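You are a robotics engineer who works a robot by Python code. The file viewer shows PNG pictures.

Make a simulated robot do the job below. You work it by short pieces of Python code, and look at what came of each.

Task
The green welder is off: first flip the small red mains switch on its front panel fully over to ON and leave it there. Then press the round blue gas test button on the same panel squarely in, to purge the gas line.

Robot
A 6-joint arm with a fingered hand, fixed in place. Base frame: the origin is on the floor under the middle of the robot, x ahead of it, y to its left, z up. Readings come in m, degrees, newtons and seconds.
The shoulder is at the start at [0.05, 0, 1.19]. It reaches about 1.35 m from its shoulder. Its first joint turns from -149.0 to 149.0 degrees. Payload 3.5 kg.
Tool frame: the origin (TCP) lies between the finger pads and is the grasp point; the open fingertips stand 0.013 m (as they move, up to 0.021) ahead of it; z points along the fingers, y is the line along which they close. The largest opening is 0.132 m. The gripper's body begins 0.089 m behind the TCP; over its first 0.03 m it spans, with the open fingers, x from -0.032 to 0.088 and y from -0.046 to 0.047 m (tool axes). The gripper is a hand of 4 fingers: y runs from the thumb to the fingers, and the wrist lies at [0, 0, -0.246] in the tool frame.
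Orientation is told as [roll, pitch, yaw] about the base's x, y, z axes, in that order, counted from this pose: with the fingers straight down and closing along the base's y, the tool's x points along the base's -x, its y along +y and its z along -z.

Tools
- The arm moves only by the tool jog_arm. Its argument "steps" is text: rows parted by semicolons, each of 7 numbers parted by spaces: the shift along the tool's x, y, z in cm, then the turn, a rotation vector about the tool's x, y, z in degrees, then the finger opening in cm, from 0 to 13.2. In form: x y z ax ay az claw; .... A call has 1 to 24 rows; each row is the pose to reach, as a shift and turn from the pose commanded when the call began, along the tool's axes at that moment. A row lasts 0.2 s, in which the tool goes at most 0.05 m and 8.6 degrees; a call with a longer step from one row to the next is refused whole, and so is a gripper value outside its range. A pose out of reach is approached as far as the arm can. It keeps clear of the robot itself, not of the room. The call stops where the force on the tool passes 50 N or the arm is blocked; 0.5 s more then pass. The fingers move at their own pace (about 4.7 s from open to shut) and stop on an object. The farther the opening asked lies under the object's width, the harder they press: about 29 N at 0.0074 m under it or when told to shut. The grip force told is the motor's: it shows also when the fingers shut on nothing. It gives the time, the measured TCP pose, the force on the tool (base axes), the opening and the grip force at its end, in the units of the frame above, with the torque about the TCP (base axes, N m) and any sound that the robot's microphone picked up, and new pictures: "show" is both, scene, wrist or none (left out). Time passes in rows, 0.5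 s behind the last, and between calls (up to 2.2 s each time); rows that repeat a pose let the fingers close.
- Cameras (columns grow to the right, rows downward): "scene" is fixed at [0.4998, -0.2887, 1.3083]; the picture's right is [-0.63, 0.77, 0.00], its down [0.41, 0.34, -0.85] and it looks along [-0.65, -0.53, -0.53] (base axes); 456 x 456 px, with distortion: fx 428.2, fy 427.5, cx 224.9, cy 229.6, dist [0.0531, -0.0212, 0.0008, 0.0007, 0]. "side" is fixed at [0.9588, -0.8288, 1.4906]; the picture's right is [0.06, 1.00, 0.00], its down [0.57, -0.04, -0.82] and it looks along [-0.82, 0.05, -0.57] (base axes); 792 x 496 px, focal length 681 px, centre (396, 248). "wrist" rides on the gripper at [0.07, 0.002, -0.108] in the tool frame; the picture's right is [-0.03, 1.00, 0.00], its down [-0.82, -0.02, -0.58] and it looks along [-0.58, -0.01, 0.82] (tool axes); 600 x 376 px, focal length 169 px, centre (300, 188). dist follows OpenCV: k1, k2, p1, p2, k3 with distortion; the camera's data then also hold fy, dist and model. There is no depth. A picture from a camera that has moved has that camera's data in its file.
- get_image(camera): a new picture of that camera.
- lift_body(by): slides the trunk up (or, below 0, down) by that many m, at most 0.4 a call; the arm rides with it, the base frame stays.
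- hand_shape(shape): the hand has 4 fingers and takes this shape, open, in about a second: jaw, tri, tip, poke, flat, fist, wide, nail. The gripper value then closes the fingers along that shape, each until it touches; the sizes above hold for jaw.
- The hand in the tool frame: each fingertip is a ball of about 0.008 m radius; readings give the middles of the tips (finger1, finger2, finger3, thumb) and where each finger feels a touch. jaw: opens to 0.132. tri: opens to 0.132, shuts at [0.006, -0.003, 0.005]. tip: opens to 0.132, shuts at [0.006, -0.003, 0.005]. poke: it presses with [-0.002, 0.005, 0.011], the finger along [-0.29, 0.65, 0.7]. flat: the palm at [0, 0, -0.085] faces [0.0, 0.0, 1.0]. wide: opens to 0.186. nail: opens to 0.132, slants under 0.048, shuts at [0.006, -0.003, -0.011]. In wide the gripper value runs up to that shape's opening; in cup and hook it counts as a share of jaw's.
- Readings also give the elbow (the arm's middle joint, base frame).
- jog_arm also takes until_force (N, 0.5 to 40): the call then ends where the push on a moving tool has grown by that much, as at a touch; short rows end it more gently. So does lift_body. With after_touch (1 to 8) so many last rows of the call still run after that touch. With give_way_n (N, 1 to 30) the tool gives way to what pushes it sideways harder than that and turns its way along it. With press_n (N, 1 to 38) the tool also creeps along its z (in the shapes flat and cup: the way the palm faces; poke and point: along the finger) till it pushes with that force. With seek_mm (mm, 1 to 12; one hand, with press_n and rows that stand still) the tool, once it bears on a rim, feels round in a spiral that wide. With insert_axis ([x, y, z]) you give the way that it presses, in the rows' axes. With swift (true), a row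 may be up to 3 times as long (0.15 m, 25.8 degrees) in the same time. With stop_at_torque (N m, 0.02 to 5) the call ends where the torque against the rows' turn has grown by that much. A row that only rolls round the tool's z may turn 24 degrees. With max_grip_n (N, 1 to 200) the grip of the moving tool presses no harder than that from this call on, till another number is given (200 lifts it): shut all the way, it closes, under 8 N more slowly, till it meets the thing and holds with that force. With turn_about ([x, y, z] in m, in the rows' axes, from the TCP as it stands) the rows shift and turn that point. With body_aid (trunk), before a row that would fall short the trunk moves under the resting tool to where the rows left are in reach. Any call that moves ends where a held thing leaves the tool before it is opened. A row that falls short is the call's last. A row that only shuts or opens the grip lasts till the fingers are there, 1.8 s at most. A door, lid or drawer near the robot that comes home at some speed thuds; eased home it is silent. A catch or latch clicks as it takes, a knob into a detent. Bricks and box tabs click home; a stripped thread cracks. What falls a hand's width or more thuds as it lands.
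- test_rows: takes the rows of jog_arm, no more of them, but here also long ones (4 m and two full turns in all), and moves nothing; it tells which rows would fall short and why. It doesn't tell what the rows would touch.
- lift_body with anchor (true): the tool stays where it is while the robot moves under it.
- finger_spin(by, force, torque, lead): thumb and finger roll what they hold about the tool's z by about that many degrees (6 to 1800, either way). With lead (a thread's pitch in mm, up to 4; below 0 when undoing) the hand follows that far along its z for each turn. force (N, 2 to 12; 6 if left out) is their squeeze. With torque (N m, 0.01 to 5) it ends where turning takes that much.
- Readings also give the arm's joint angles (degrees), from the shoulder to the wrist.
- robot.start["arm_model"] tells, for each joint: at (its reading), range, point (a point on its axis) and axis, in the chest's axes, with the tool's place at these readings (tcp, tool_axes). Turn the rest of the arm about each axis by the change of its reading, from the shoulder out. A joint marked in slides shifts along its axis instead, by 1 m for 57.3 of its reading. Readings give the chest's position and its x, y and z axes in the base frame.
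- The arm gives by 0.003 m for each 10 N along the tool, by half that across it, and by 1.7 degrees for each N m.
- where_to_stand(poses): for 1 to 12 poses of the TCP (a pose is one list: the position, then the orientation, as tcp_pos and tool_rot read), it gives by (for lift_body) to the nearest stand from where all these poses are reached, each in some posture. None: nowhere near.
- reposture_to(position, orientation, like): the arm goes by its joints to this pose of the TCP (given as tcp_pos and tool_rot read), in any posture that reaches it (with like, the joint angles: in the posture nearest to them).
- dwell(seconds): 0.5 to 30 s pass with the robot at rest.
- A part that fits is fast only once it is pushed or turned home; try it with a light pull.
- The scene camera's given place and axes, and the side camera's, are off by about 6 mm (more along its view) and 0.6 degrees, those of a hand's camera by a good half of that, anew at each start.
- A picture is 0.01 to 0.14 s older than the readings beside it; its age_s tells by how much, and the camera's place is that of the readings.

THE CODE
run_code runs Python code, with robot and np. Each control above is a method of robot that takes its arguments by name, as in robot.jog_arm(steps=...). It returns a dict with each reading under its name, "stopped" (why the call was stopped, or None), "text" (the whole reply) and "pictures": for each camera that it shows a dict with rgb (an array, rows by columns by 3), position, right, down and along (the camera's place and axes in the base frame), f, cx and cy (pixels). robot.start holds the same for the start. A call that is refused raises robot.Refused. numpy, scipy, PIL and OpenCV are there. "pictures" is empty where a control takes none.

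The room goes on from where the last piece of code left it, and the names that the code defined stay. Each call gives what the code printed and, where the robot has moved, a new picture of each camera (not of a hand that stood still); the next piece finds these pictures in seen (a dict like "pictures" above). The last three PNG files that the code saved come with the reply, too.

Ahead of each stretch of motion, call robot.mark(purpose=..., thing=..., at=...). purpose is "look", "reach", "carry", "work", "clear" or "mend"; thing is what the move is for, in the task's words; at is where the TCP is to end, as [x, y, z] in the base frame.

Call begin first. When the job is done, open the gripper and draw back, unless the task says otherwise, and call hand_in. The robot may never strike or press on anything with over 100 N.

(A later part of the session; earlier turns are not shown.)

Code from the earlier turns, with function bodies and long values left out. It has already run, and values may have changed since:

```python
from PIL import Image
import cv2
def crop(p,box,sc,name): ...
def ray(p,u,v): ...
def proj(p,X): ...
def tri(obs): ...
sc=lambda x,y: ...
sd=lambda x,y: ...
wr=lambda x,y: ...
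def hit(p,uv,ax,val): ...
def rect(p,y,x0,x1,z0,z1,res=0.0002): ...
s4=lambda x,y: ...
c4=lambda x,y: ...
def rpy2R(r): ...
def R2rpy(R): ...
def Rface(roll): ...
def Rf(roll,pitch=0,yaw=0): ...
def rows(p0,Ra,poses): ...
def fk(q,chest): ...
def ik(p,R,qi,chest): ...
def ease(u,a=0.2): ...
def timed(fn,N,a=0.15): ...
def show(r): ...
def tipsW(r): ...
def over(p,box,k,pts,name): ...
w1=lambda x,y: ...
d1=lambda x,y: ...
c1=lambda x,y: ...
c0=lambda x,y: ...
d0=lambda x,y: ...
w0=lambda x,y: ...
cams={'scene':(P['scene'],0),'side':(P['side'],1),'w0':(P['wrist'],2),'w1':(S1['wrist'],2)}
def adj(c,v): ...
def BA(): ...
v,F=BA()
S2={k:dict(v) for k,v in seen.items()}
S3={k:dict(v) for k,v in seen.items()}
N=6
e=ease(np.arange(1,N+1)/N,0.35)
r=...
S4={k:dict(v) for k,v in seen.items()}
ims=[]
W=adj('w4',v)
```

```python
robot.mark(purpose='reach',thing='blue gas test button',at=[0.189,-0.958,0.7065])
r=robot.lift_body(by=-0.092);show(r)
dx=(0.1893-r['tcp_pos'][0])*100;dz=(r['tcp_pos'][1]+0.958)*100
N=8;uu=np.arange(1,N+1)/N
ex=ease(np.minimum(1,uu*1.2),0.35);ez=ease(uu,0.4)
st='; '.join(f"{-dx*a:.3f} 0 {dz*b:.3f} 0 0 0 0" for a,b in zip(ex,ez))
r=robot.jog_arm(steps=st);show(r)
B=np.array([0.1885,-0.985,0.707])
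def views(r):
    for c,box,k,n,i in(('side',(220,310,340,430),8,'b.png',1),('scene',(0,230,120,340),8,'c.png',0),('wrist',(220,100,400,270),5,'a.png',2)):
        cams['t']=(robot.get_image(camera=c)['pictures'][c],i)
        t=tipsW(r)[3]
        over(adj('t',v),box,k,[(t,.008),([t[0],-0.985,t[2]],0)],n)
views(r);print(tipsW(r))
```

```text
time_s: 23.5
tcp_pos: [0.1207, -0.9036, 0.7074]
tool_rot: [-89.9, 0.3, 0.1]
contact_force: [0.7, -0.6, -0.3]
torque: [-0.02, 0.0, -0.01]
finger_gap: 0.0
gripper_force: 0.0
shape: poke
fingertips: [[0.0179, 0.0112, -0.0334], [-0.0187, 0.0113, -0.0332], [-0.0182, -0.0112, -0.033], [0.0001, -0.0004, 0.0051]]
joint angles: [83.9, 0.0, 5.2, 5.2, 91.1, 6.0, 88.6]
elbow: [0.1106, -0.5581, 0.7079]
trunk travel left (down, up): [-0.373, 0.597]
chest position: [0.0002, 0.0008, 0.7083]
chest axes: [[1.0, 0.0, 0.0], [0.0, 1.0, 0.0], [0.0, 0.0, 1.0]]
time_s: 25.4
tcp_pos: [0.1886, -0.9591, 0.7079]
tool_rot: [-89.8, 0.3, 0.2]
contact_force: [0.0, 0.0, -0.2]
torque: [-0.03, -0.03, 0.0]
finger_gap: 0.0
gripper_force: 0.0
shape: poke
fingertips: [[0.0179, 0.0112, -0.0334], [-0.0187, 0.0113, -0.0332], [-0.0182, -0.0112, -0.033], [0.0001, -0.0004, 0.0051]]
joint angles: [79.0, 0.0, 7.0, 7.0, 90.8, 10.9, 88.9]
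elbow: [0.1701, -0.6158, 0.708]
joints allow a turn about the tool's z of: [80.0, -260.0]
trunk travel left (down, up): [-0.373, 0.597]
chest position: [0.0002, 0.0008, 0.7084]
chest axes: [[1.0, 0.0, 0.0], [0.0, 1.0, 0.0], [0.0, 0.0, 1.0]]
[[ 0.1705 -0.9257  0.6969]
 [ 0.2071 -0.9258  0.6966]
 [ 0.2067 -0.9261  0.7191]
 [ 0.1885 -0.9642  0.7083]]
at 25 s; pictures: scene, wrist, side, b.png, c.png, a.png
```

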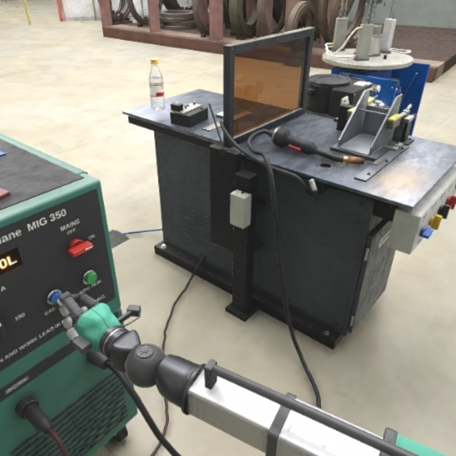

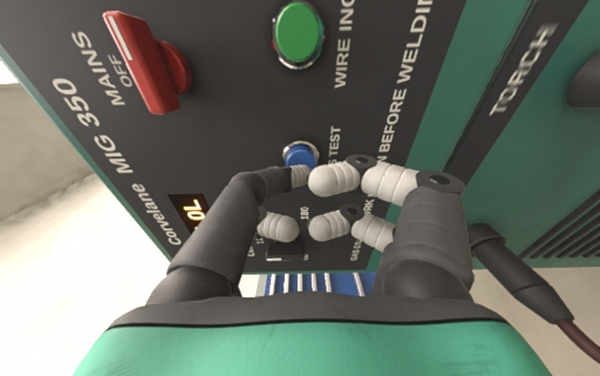

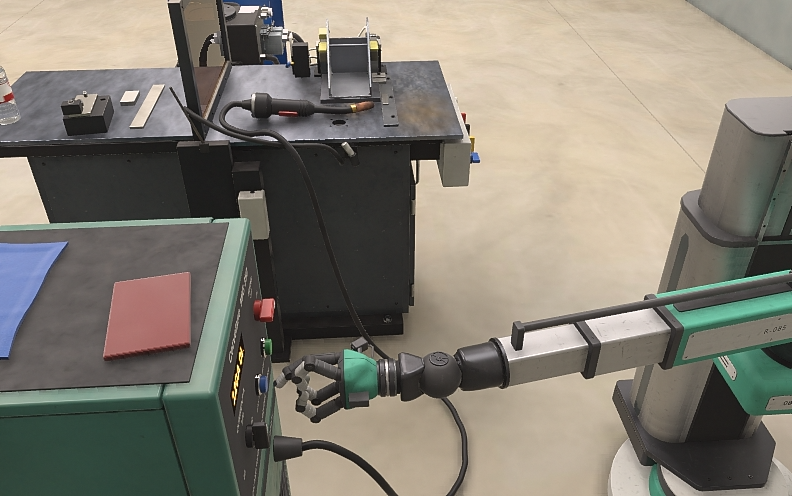

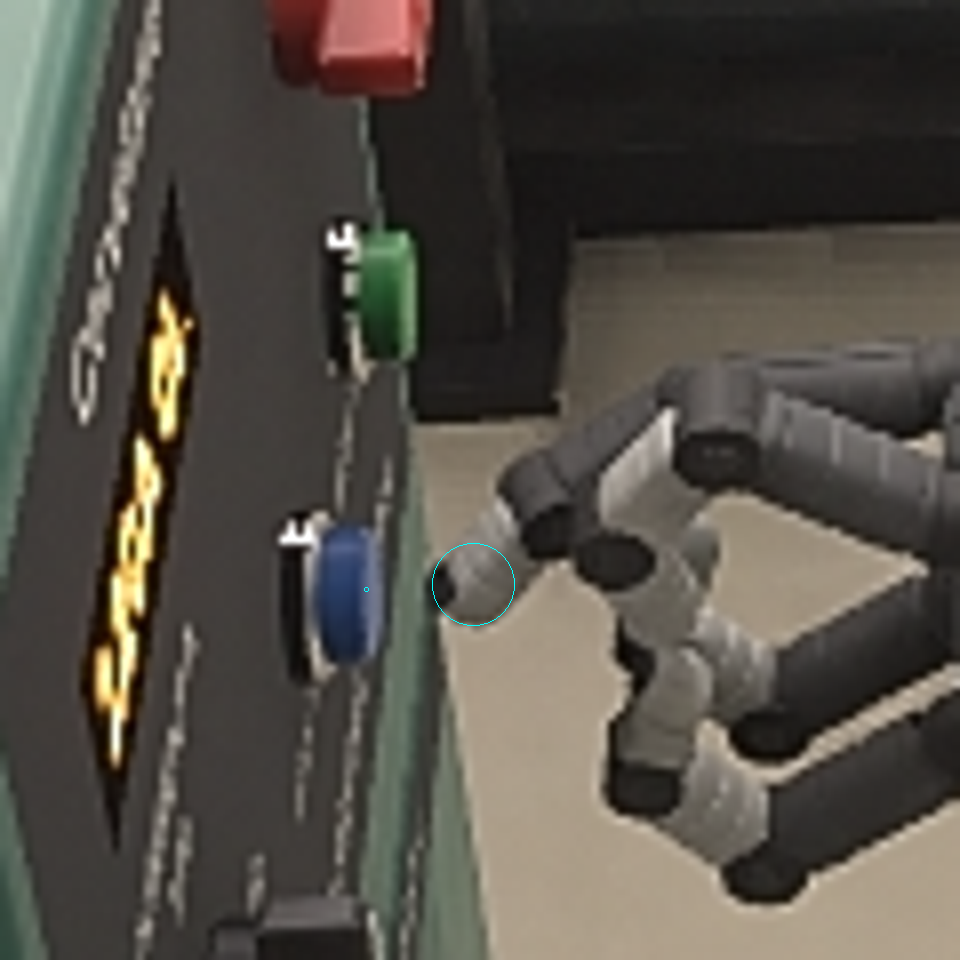

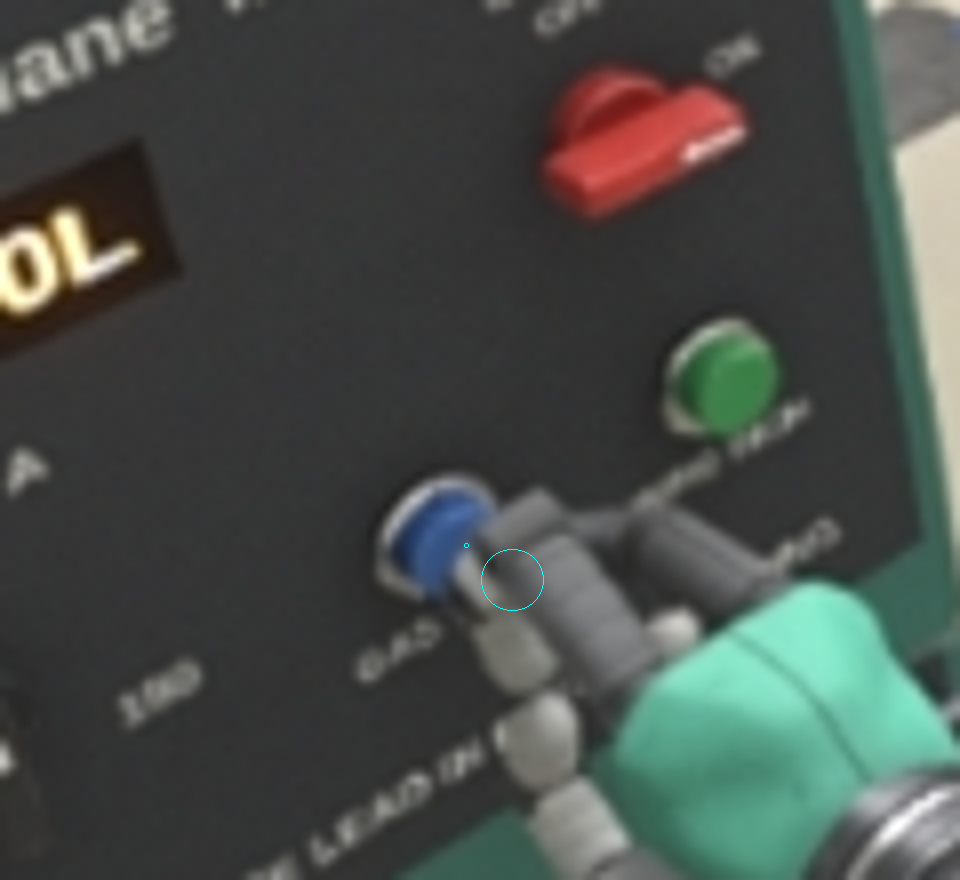

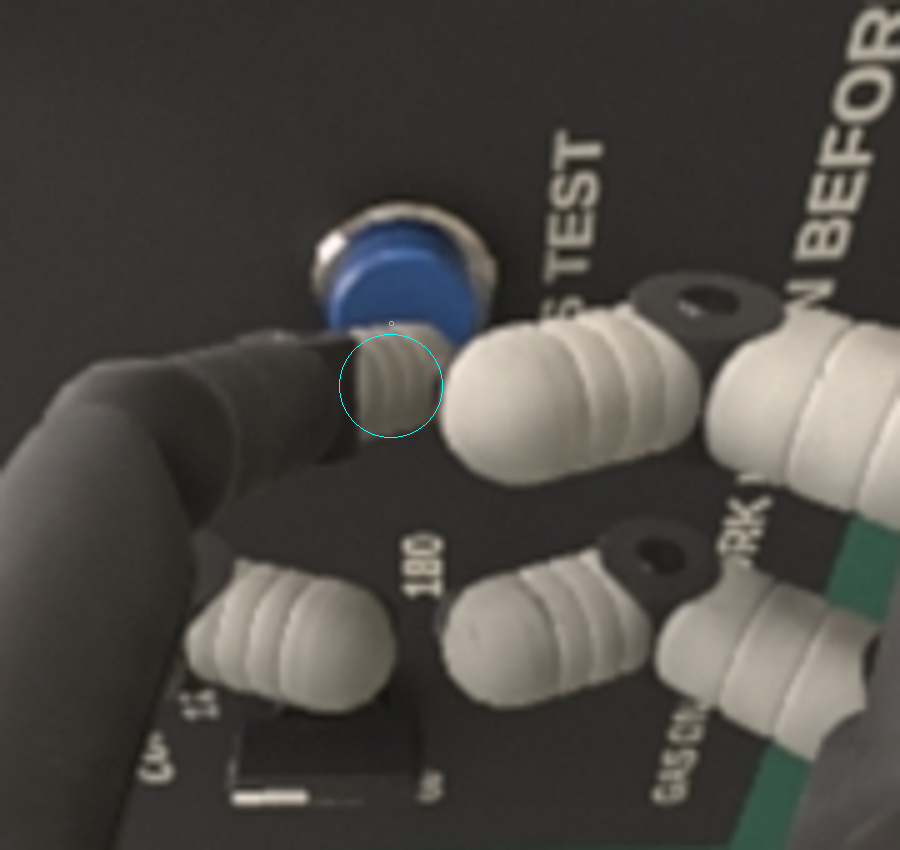

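```python
robot.mark(purpose='work',thing='blue gas test button',at=[0.189,-0.978,0.707])
zs=[0.4,0.8,1.1,1.3,1.5,1.65,1.8,1.95,2.1,2.2,2.3,2.4,2.5]
r=robot.jog_arm(steps='; '.join(f"0 0 {z} 0 0 0 0" for z in zs),until_force=10);show(r)
views(r);print(tipsW(r))
```

```text
time_s: 27.8
tcp_pos: [0.1896, -0.9717, 0.7072]
tool_rot: [-89.9, 0.3, 0.1]
contact_force: [0.5, 3.6, 0.0]
torque: [-0.01, 0.0, -0.01]
finger_gap: 0.0
gripper_force: 0.0
shape: poke
fingertips: [[0.0179, 0.0112, -0.0334], [-0.0187, 0.0113, -0.0332], [-0.0182, -0.0112, -0.033], [0.0005, -0.0003, 0.0066]]
touch: [-, -, -, [0.0018, 0.0009, 0.016]]
joint angles: [79.2, 0.0, 7.4, 7.4, 90.8, 10.7, 88.9]
elbow: [0.1698, -0.6263, 0.7085]
joints allow a turn about the tool's z of: [80.0, -260.0]
trunk travel left (down, up): [-0.373, 0.597]
chest position: [0.0002, 0.0009, 0.7083]
chest axes: [[1.0, 0.0, 0.0], [0.0, 1.0, -0.0002], [0.0, 0.0002, 1.0]]
heard: click
stopped in row 9: the force on the tool changed by as much as was asked; the commanded pose now lies on the row's line, as far along as the tool got
[[ 0.1716 -0.9383  0.6962]
 [ 0.2082 -0.9384  0.6959]
 [ 0.2078 -0.9387  0.7184]
 [ 0.1891 -0.9783  0.7075]]
at 28 s; pictures: scene, wrist, side, b.png, c.png, a.png
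```

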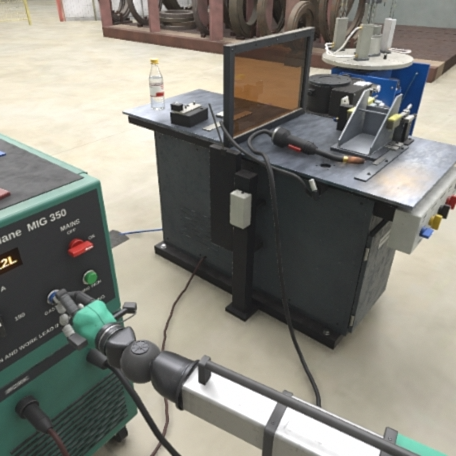

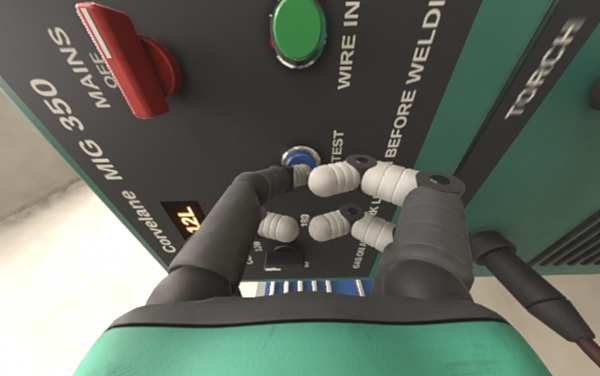

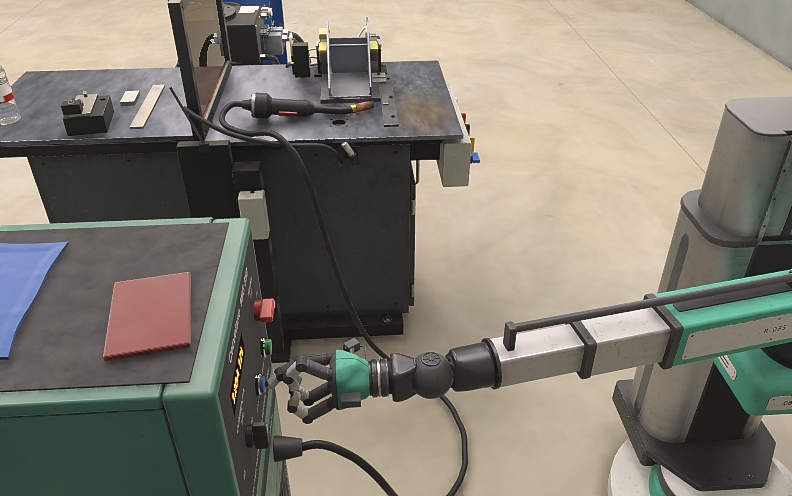

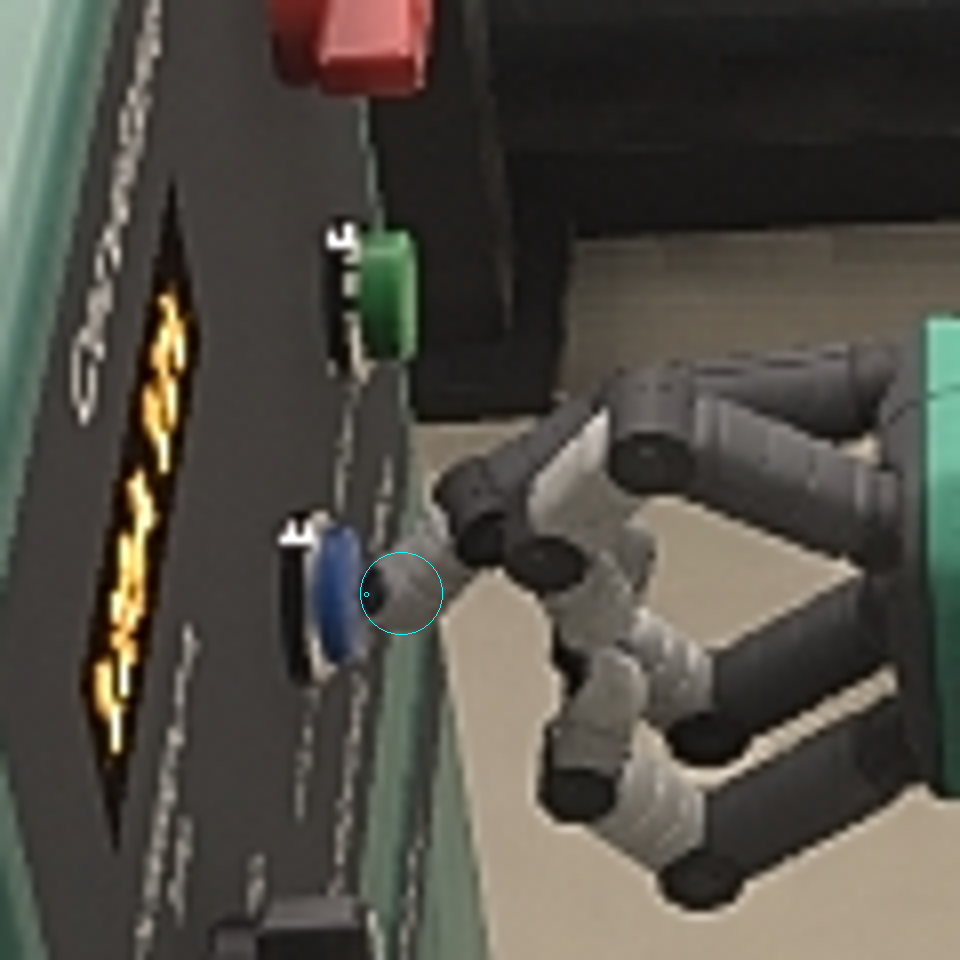

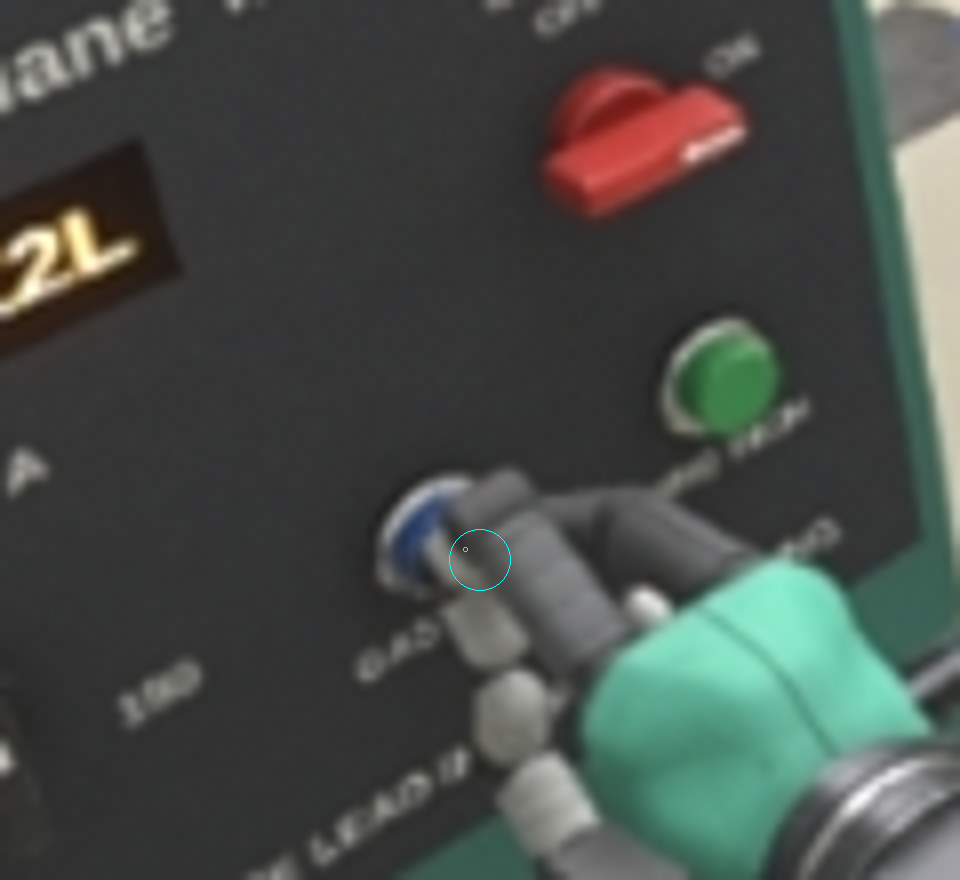

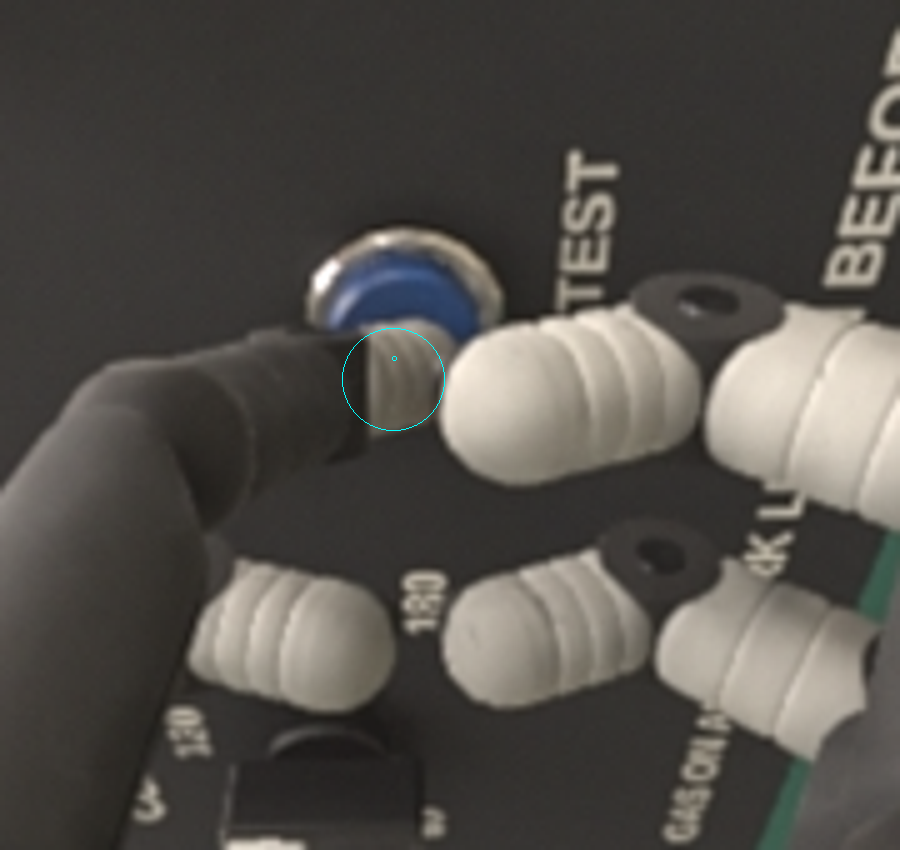

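```python
r=robot.dwell(seconds=1.5);print(r['contact_force'])
robot.mark(purpose='clear',thing='blue gas test button',at=[0.189,-0.842,0.707])
N=8;e=ease(np.arange(1,N+1)/N,0.35)
r=robot.jog_arm(steps='; '.join(f"0 0 {-13*k:.2f} 0 0 0 0" for k in e));show(r)
r=robot.hand_shape(shape='jaw');show(r)
over(robot.get_image(camera='scene')['pictures']['scene'],(0,200,140,340),7,[],'c.png')
over(robot.get_image(camera='wrist')['pictures']['wrist'],(150,20,400,260),4,[],'a.png')
```

```text
[0.8, 3.0, 0.5]
time_s: 31.3
tcp_pos: [0.19, -0.8439, 0.7077]
tool_rot: [-89.9, 0.3, 0.1]
contact_force: [0.0, 0.4, -0.2]
torque: [0.03, -0.01, -0.02]
finger_gap: 0.0
gripper_force: 0.0
shape: poke
fingertips: [[0.0179, 0.0112, -0.0334], [-0.0187, 0.0113, -0.0332], [-0.0182, -0.0112, -0.033], [0.0, 0.0, 0.0055]]
joint angles: [76.9, 0.0, 3.8, 3.8, 90.3, 13.0, 89.4]
elbow: [0.1669, -0.5001, 0.7089]
joints allow a turn about the tool's z of: [80.0, -260.0]
trunk travel left (down, up): [-0.373, 0.597]
chest position: [0.0002, 0.0008, 0.7084]
chest axes: [[1.0, 0.0, 0.0], [0.0, 1.0, 0.0], [0.0, 0.0, 1.0]]
time_s: 32.2
tcp_pos: [0.1899, -0.8436, 0.7078]
tool_rot: [-89.9, 0.3, 0.1]
contact_force: [-0.8, -0.4, -0.4]
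torque: [-0.04, -0.01, -0.03]
finger_gap: 0.1288
gripper_force: 0.1
shape: jaw
fingertips: [[0.0189, 0.0702, 0.0059], [-0.018, 0.0699, 0.006], [-0.0177, -0.0707, 0.0061], [0.0177, -0.071, 0.0068]]
joint angles: [76.9, 0.0, 3.8, 3.8, 90.3, 13.0, 89.4]
elbow: [0.1669, -0.5001, 0.7089]
trunk travel left (down, up): [-0.373, 0.597]
chest position: [0.0002, 0.0008, 0.7084]
chest axes: [[1.0, 0.0, 0.0], [0.0, 1.0, 0.0], [0.0, 0.0, 1.0]]
at 32 s; pictures: scene, wrist, side, c.png, a.png
```

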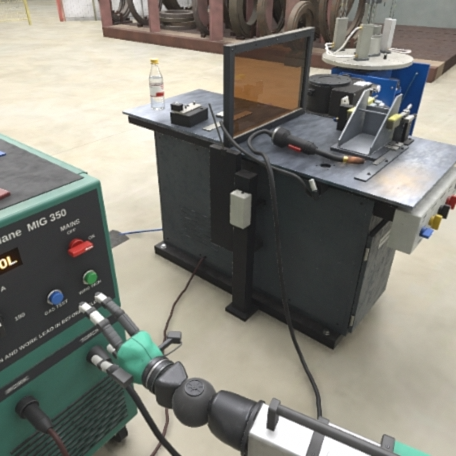

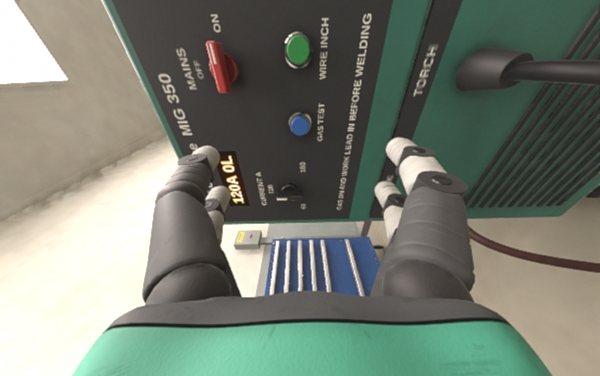

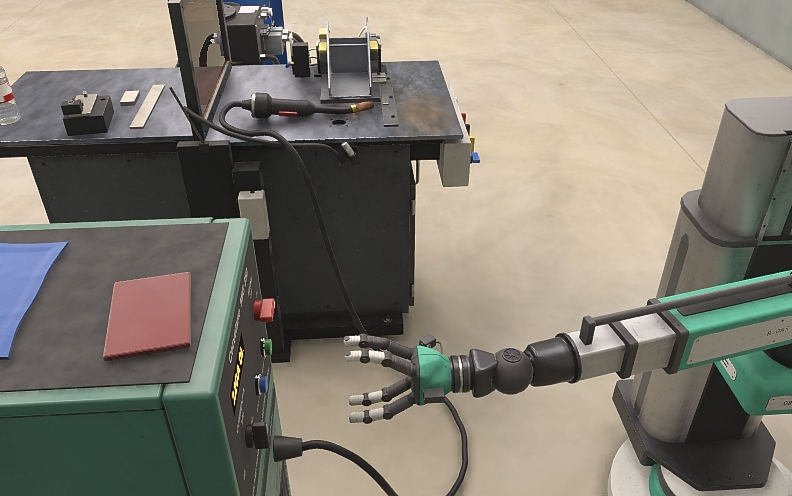

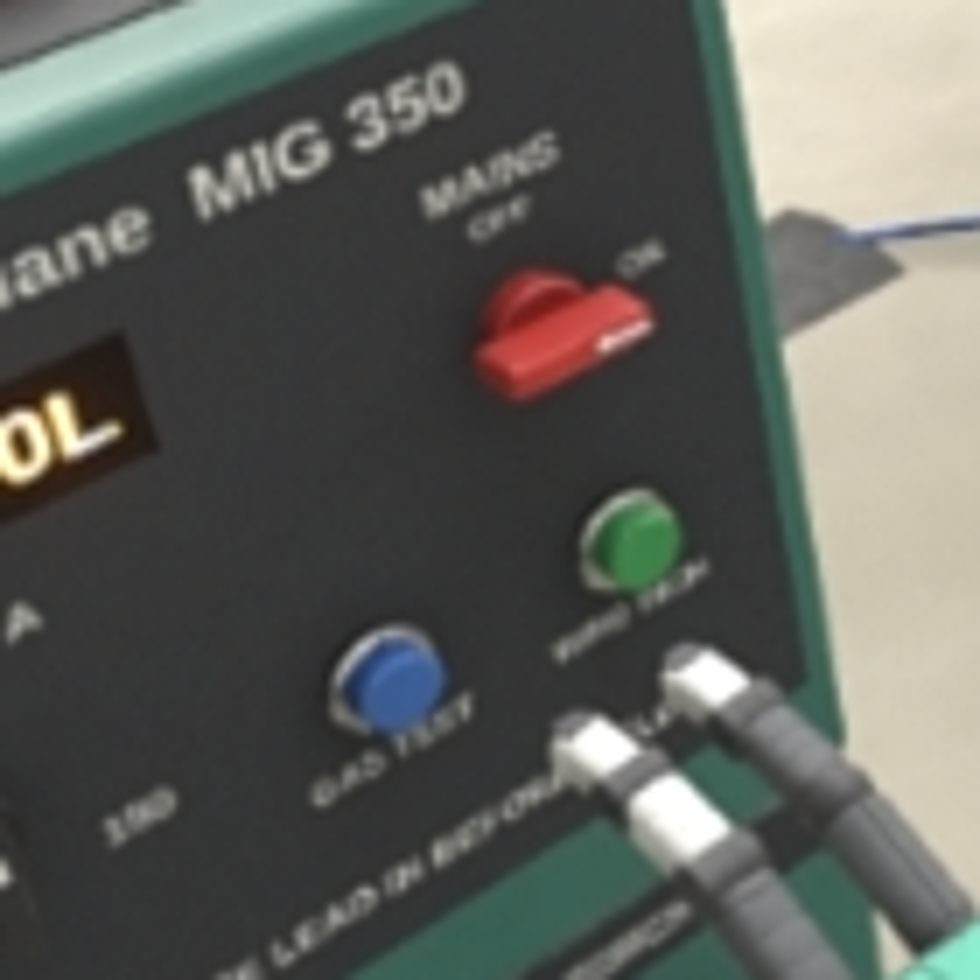

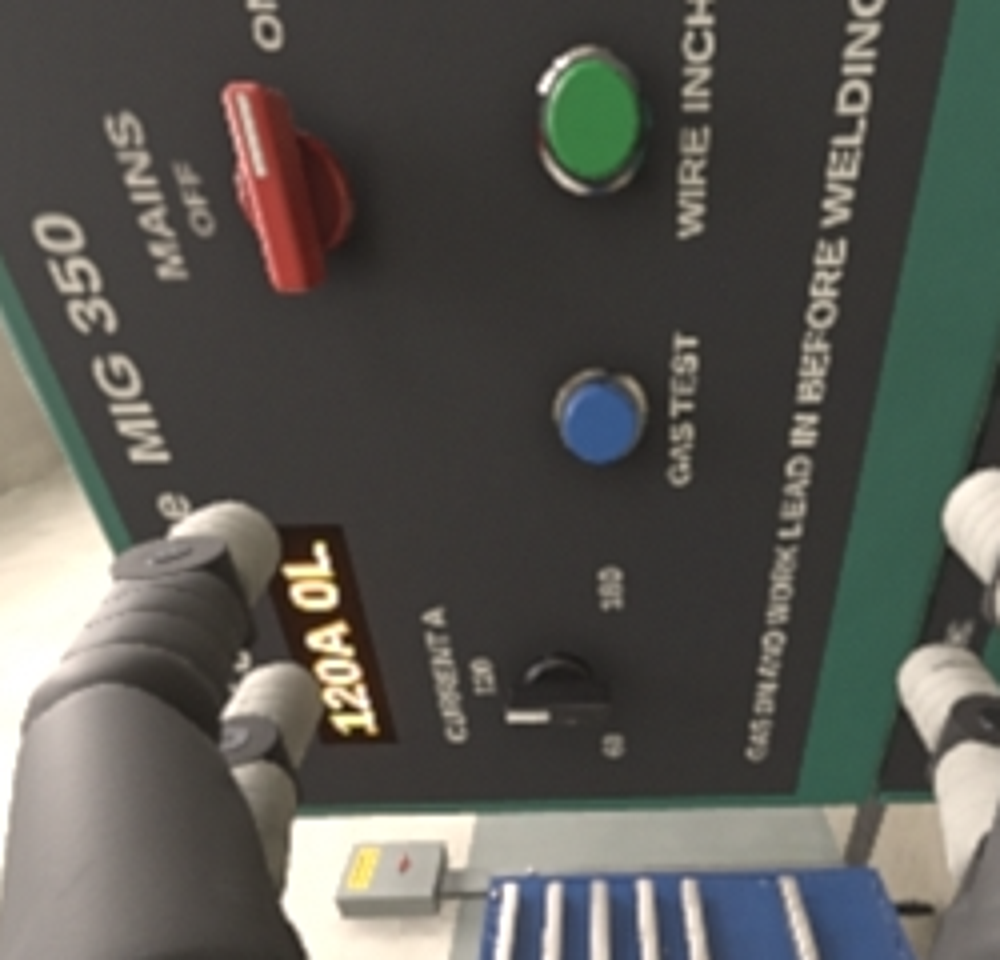

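Request:
hand_in()

```text
Handed in.
```

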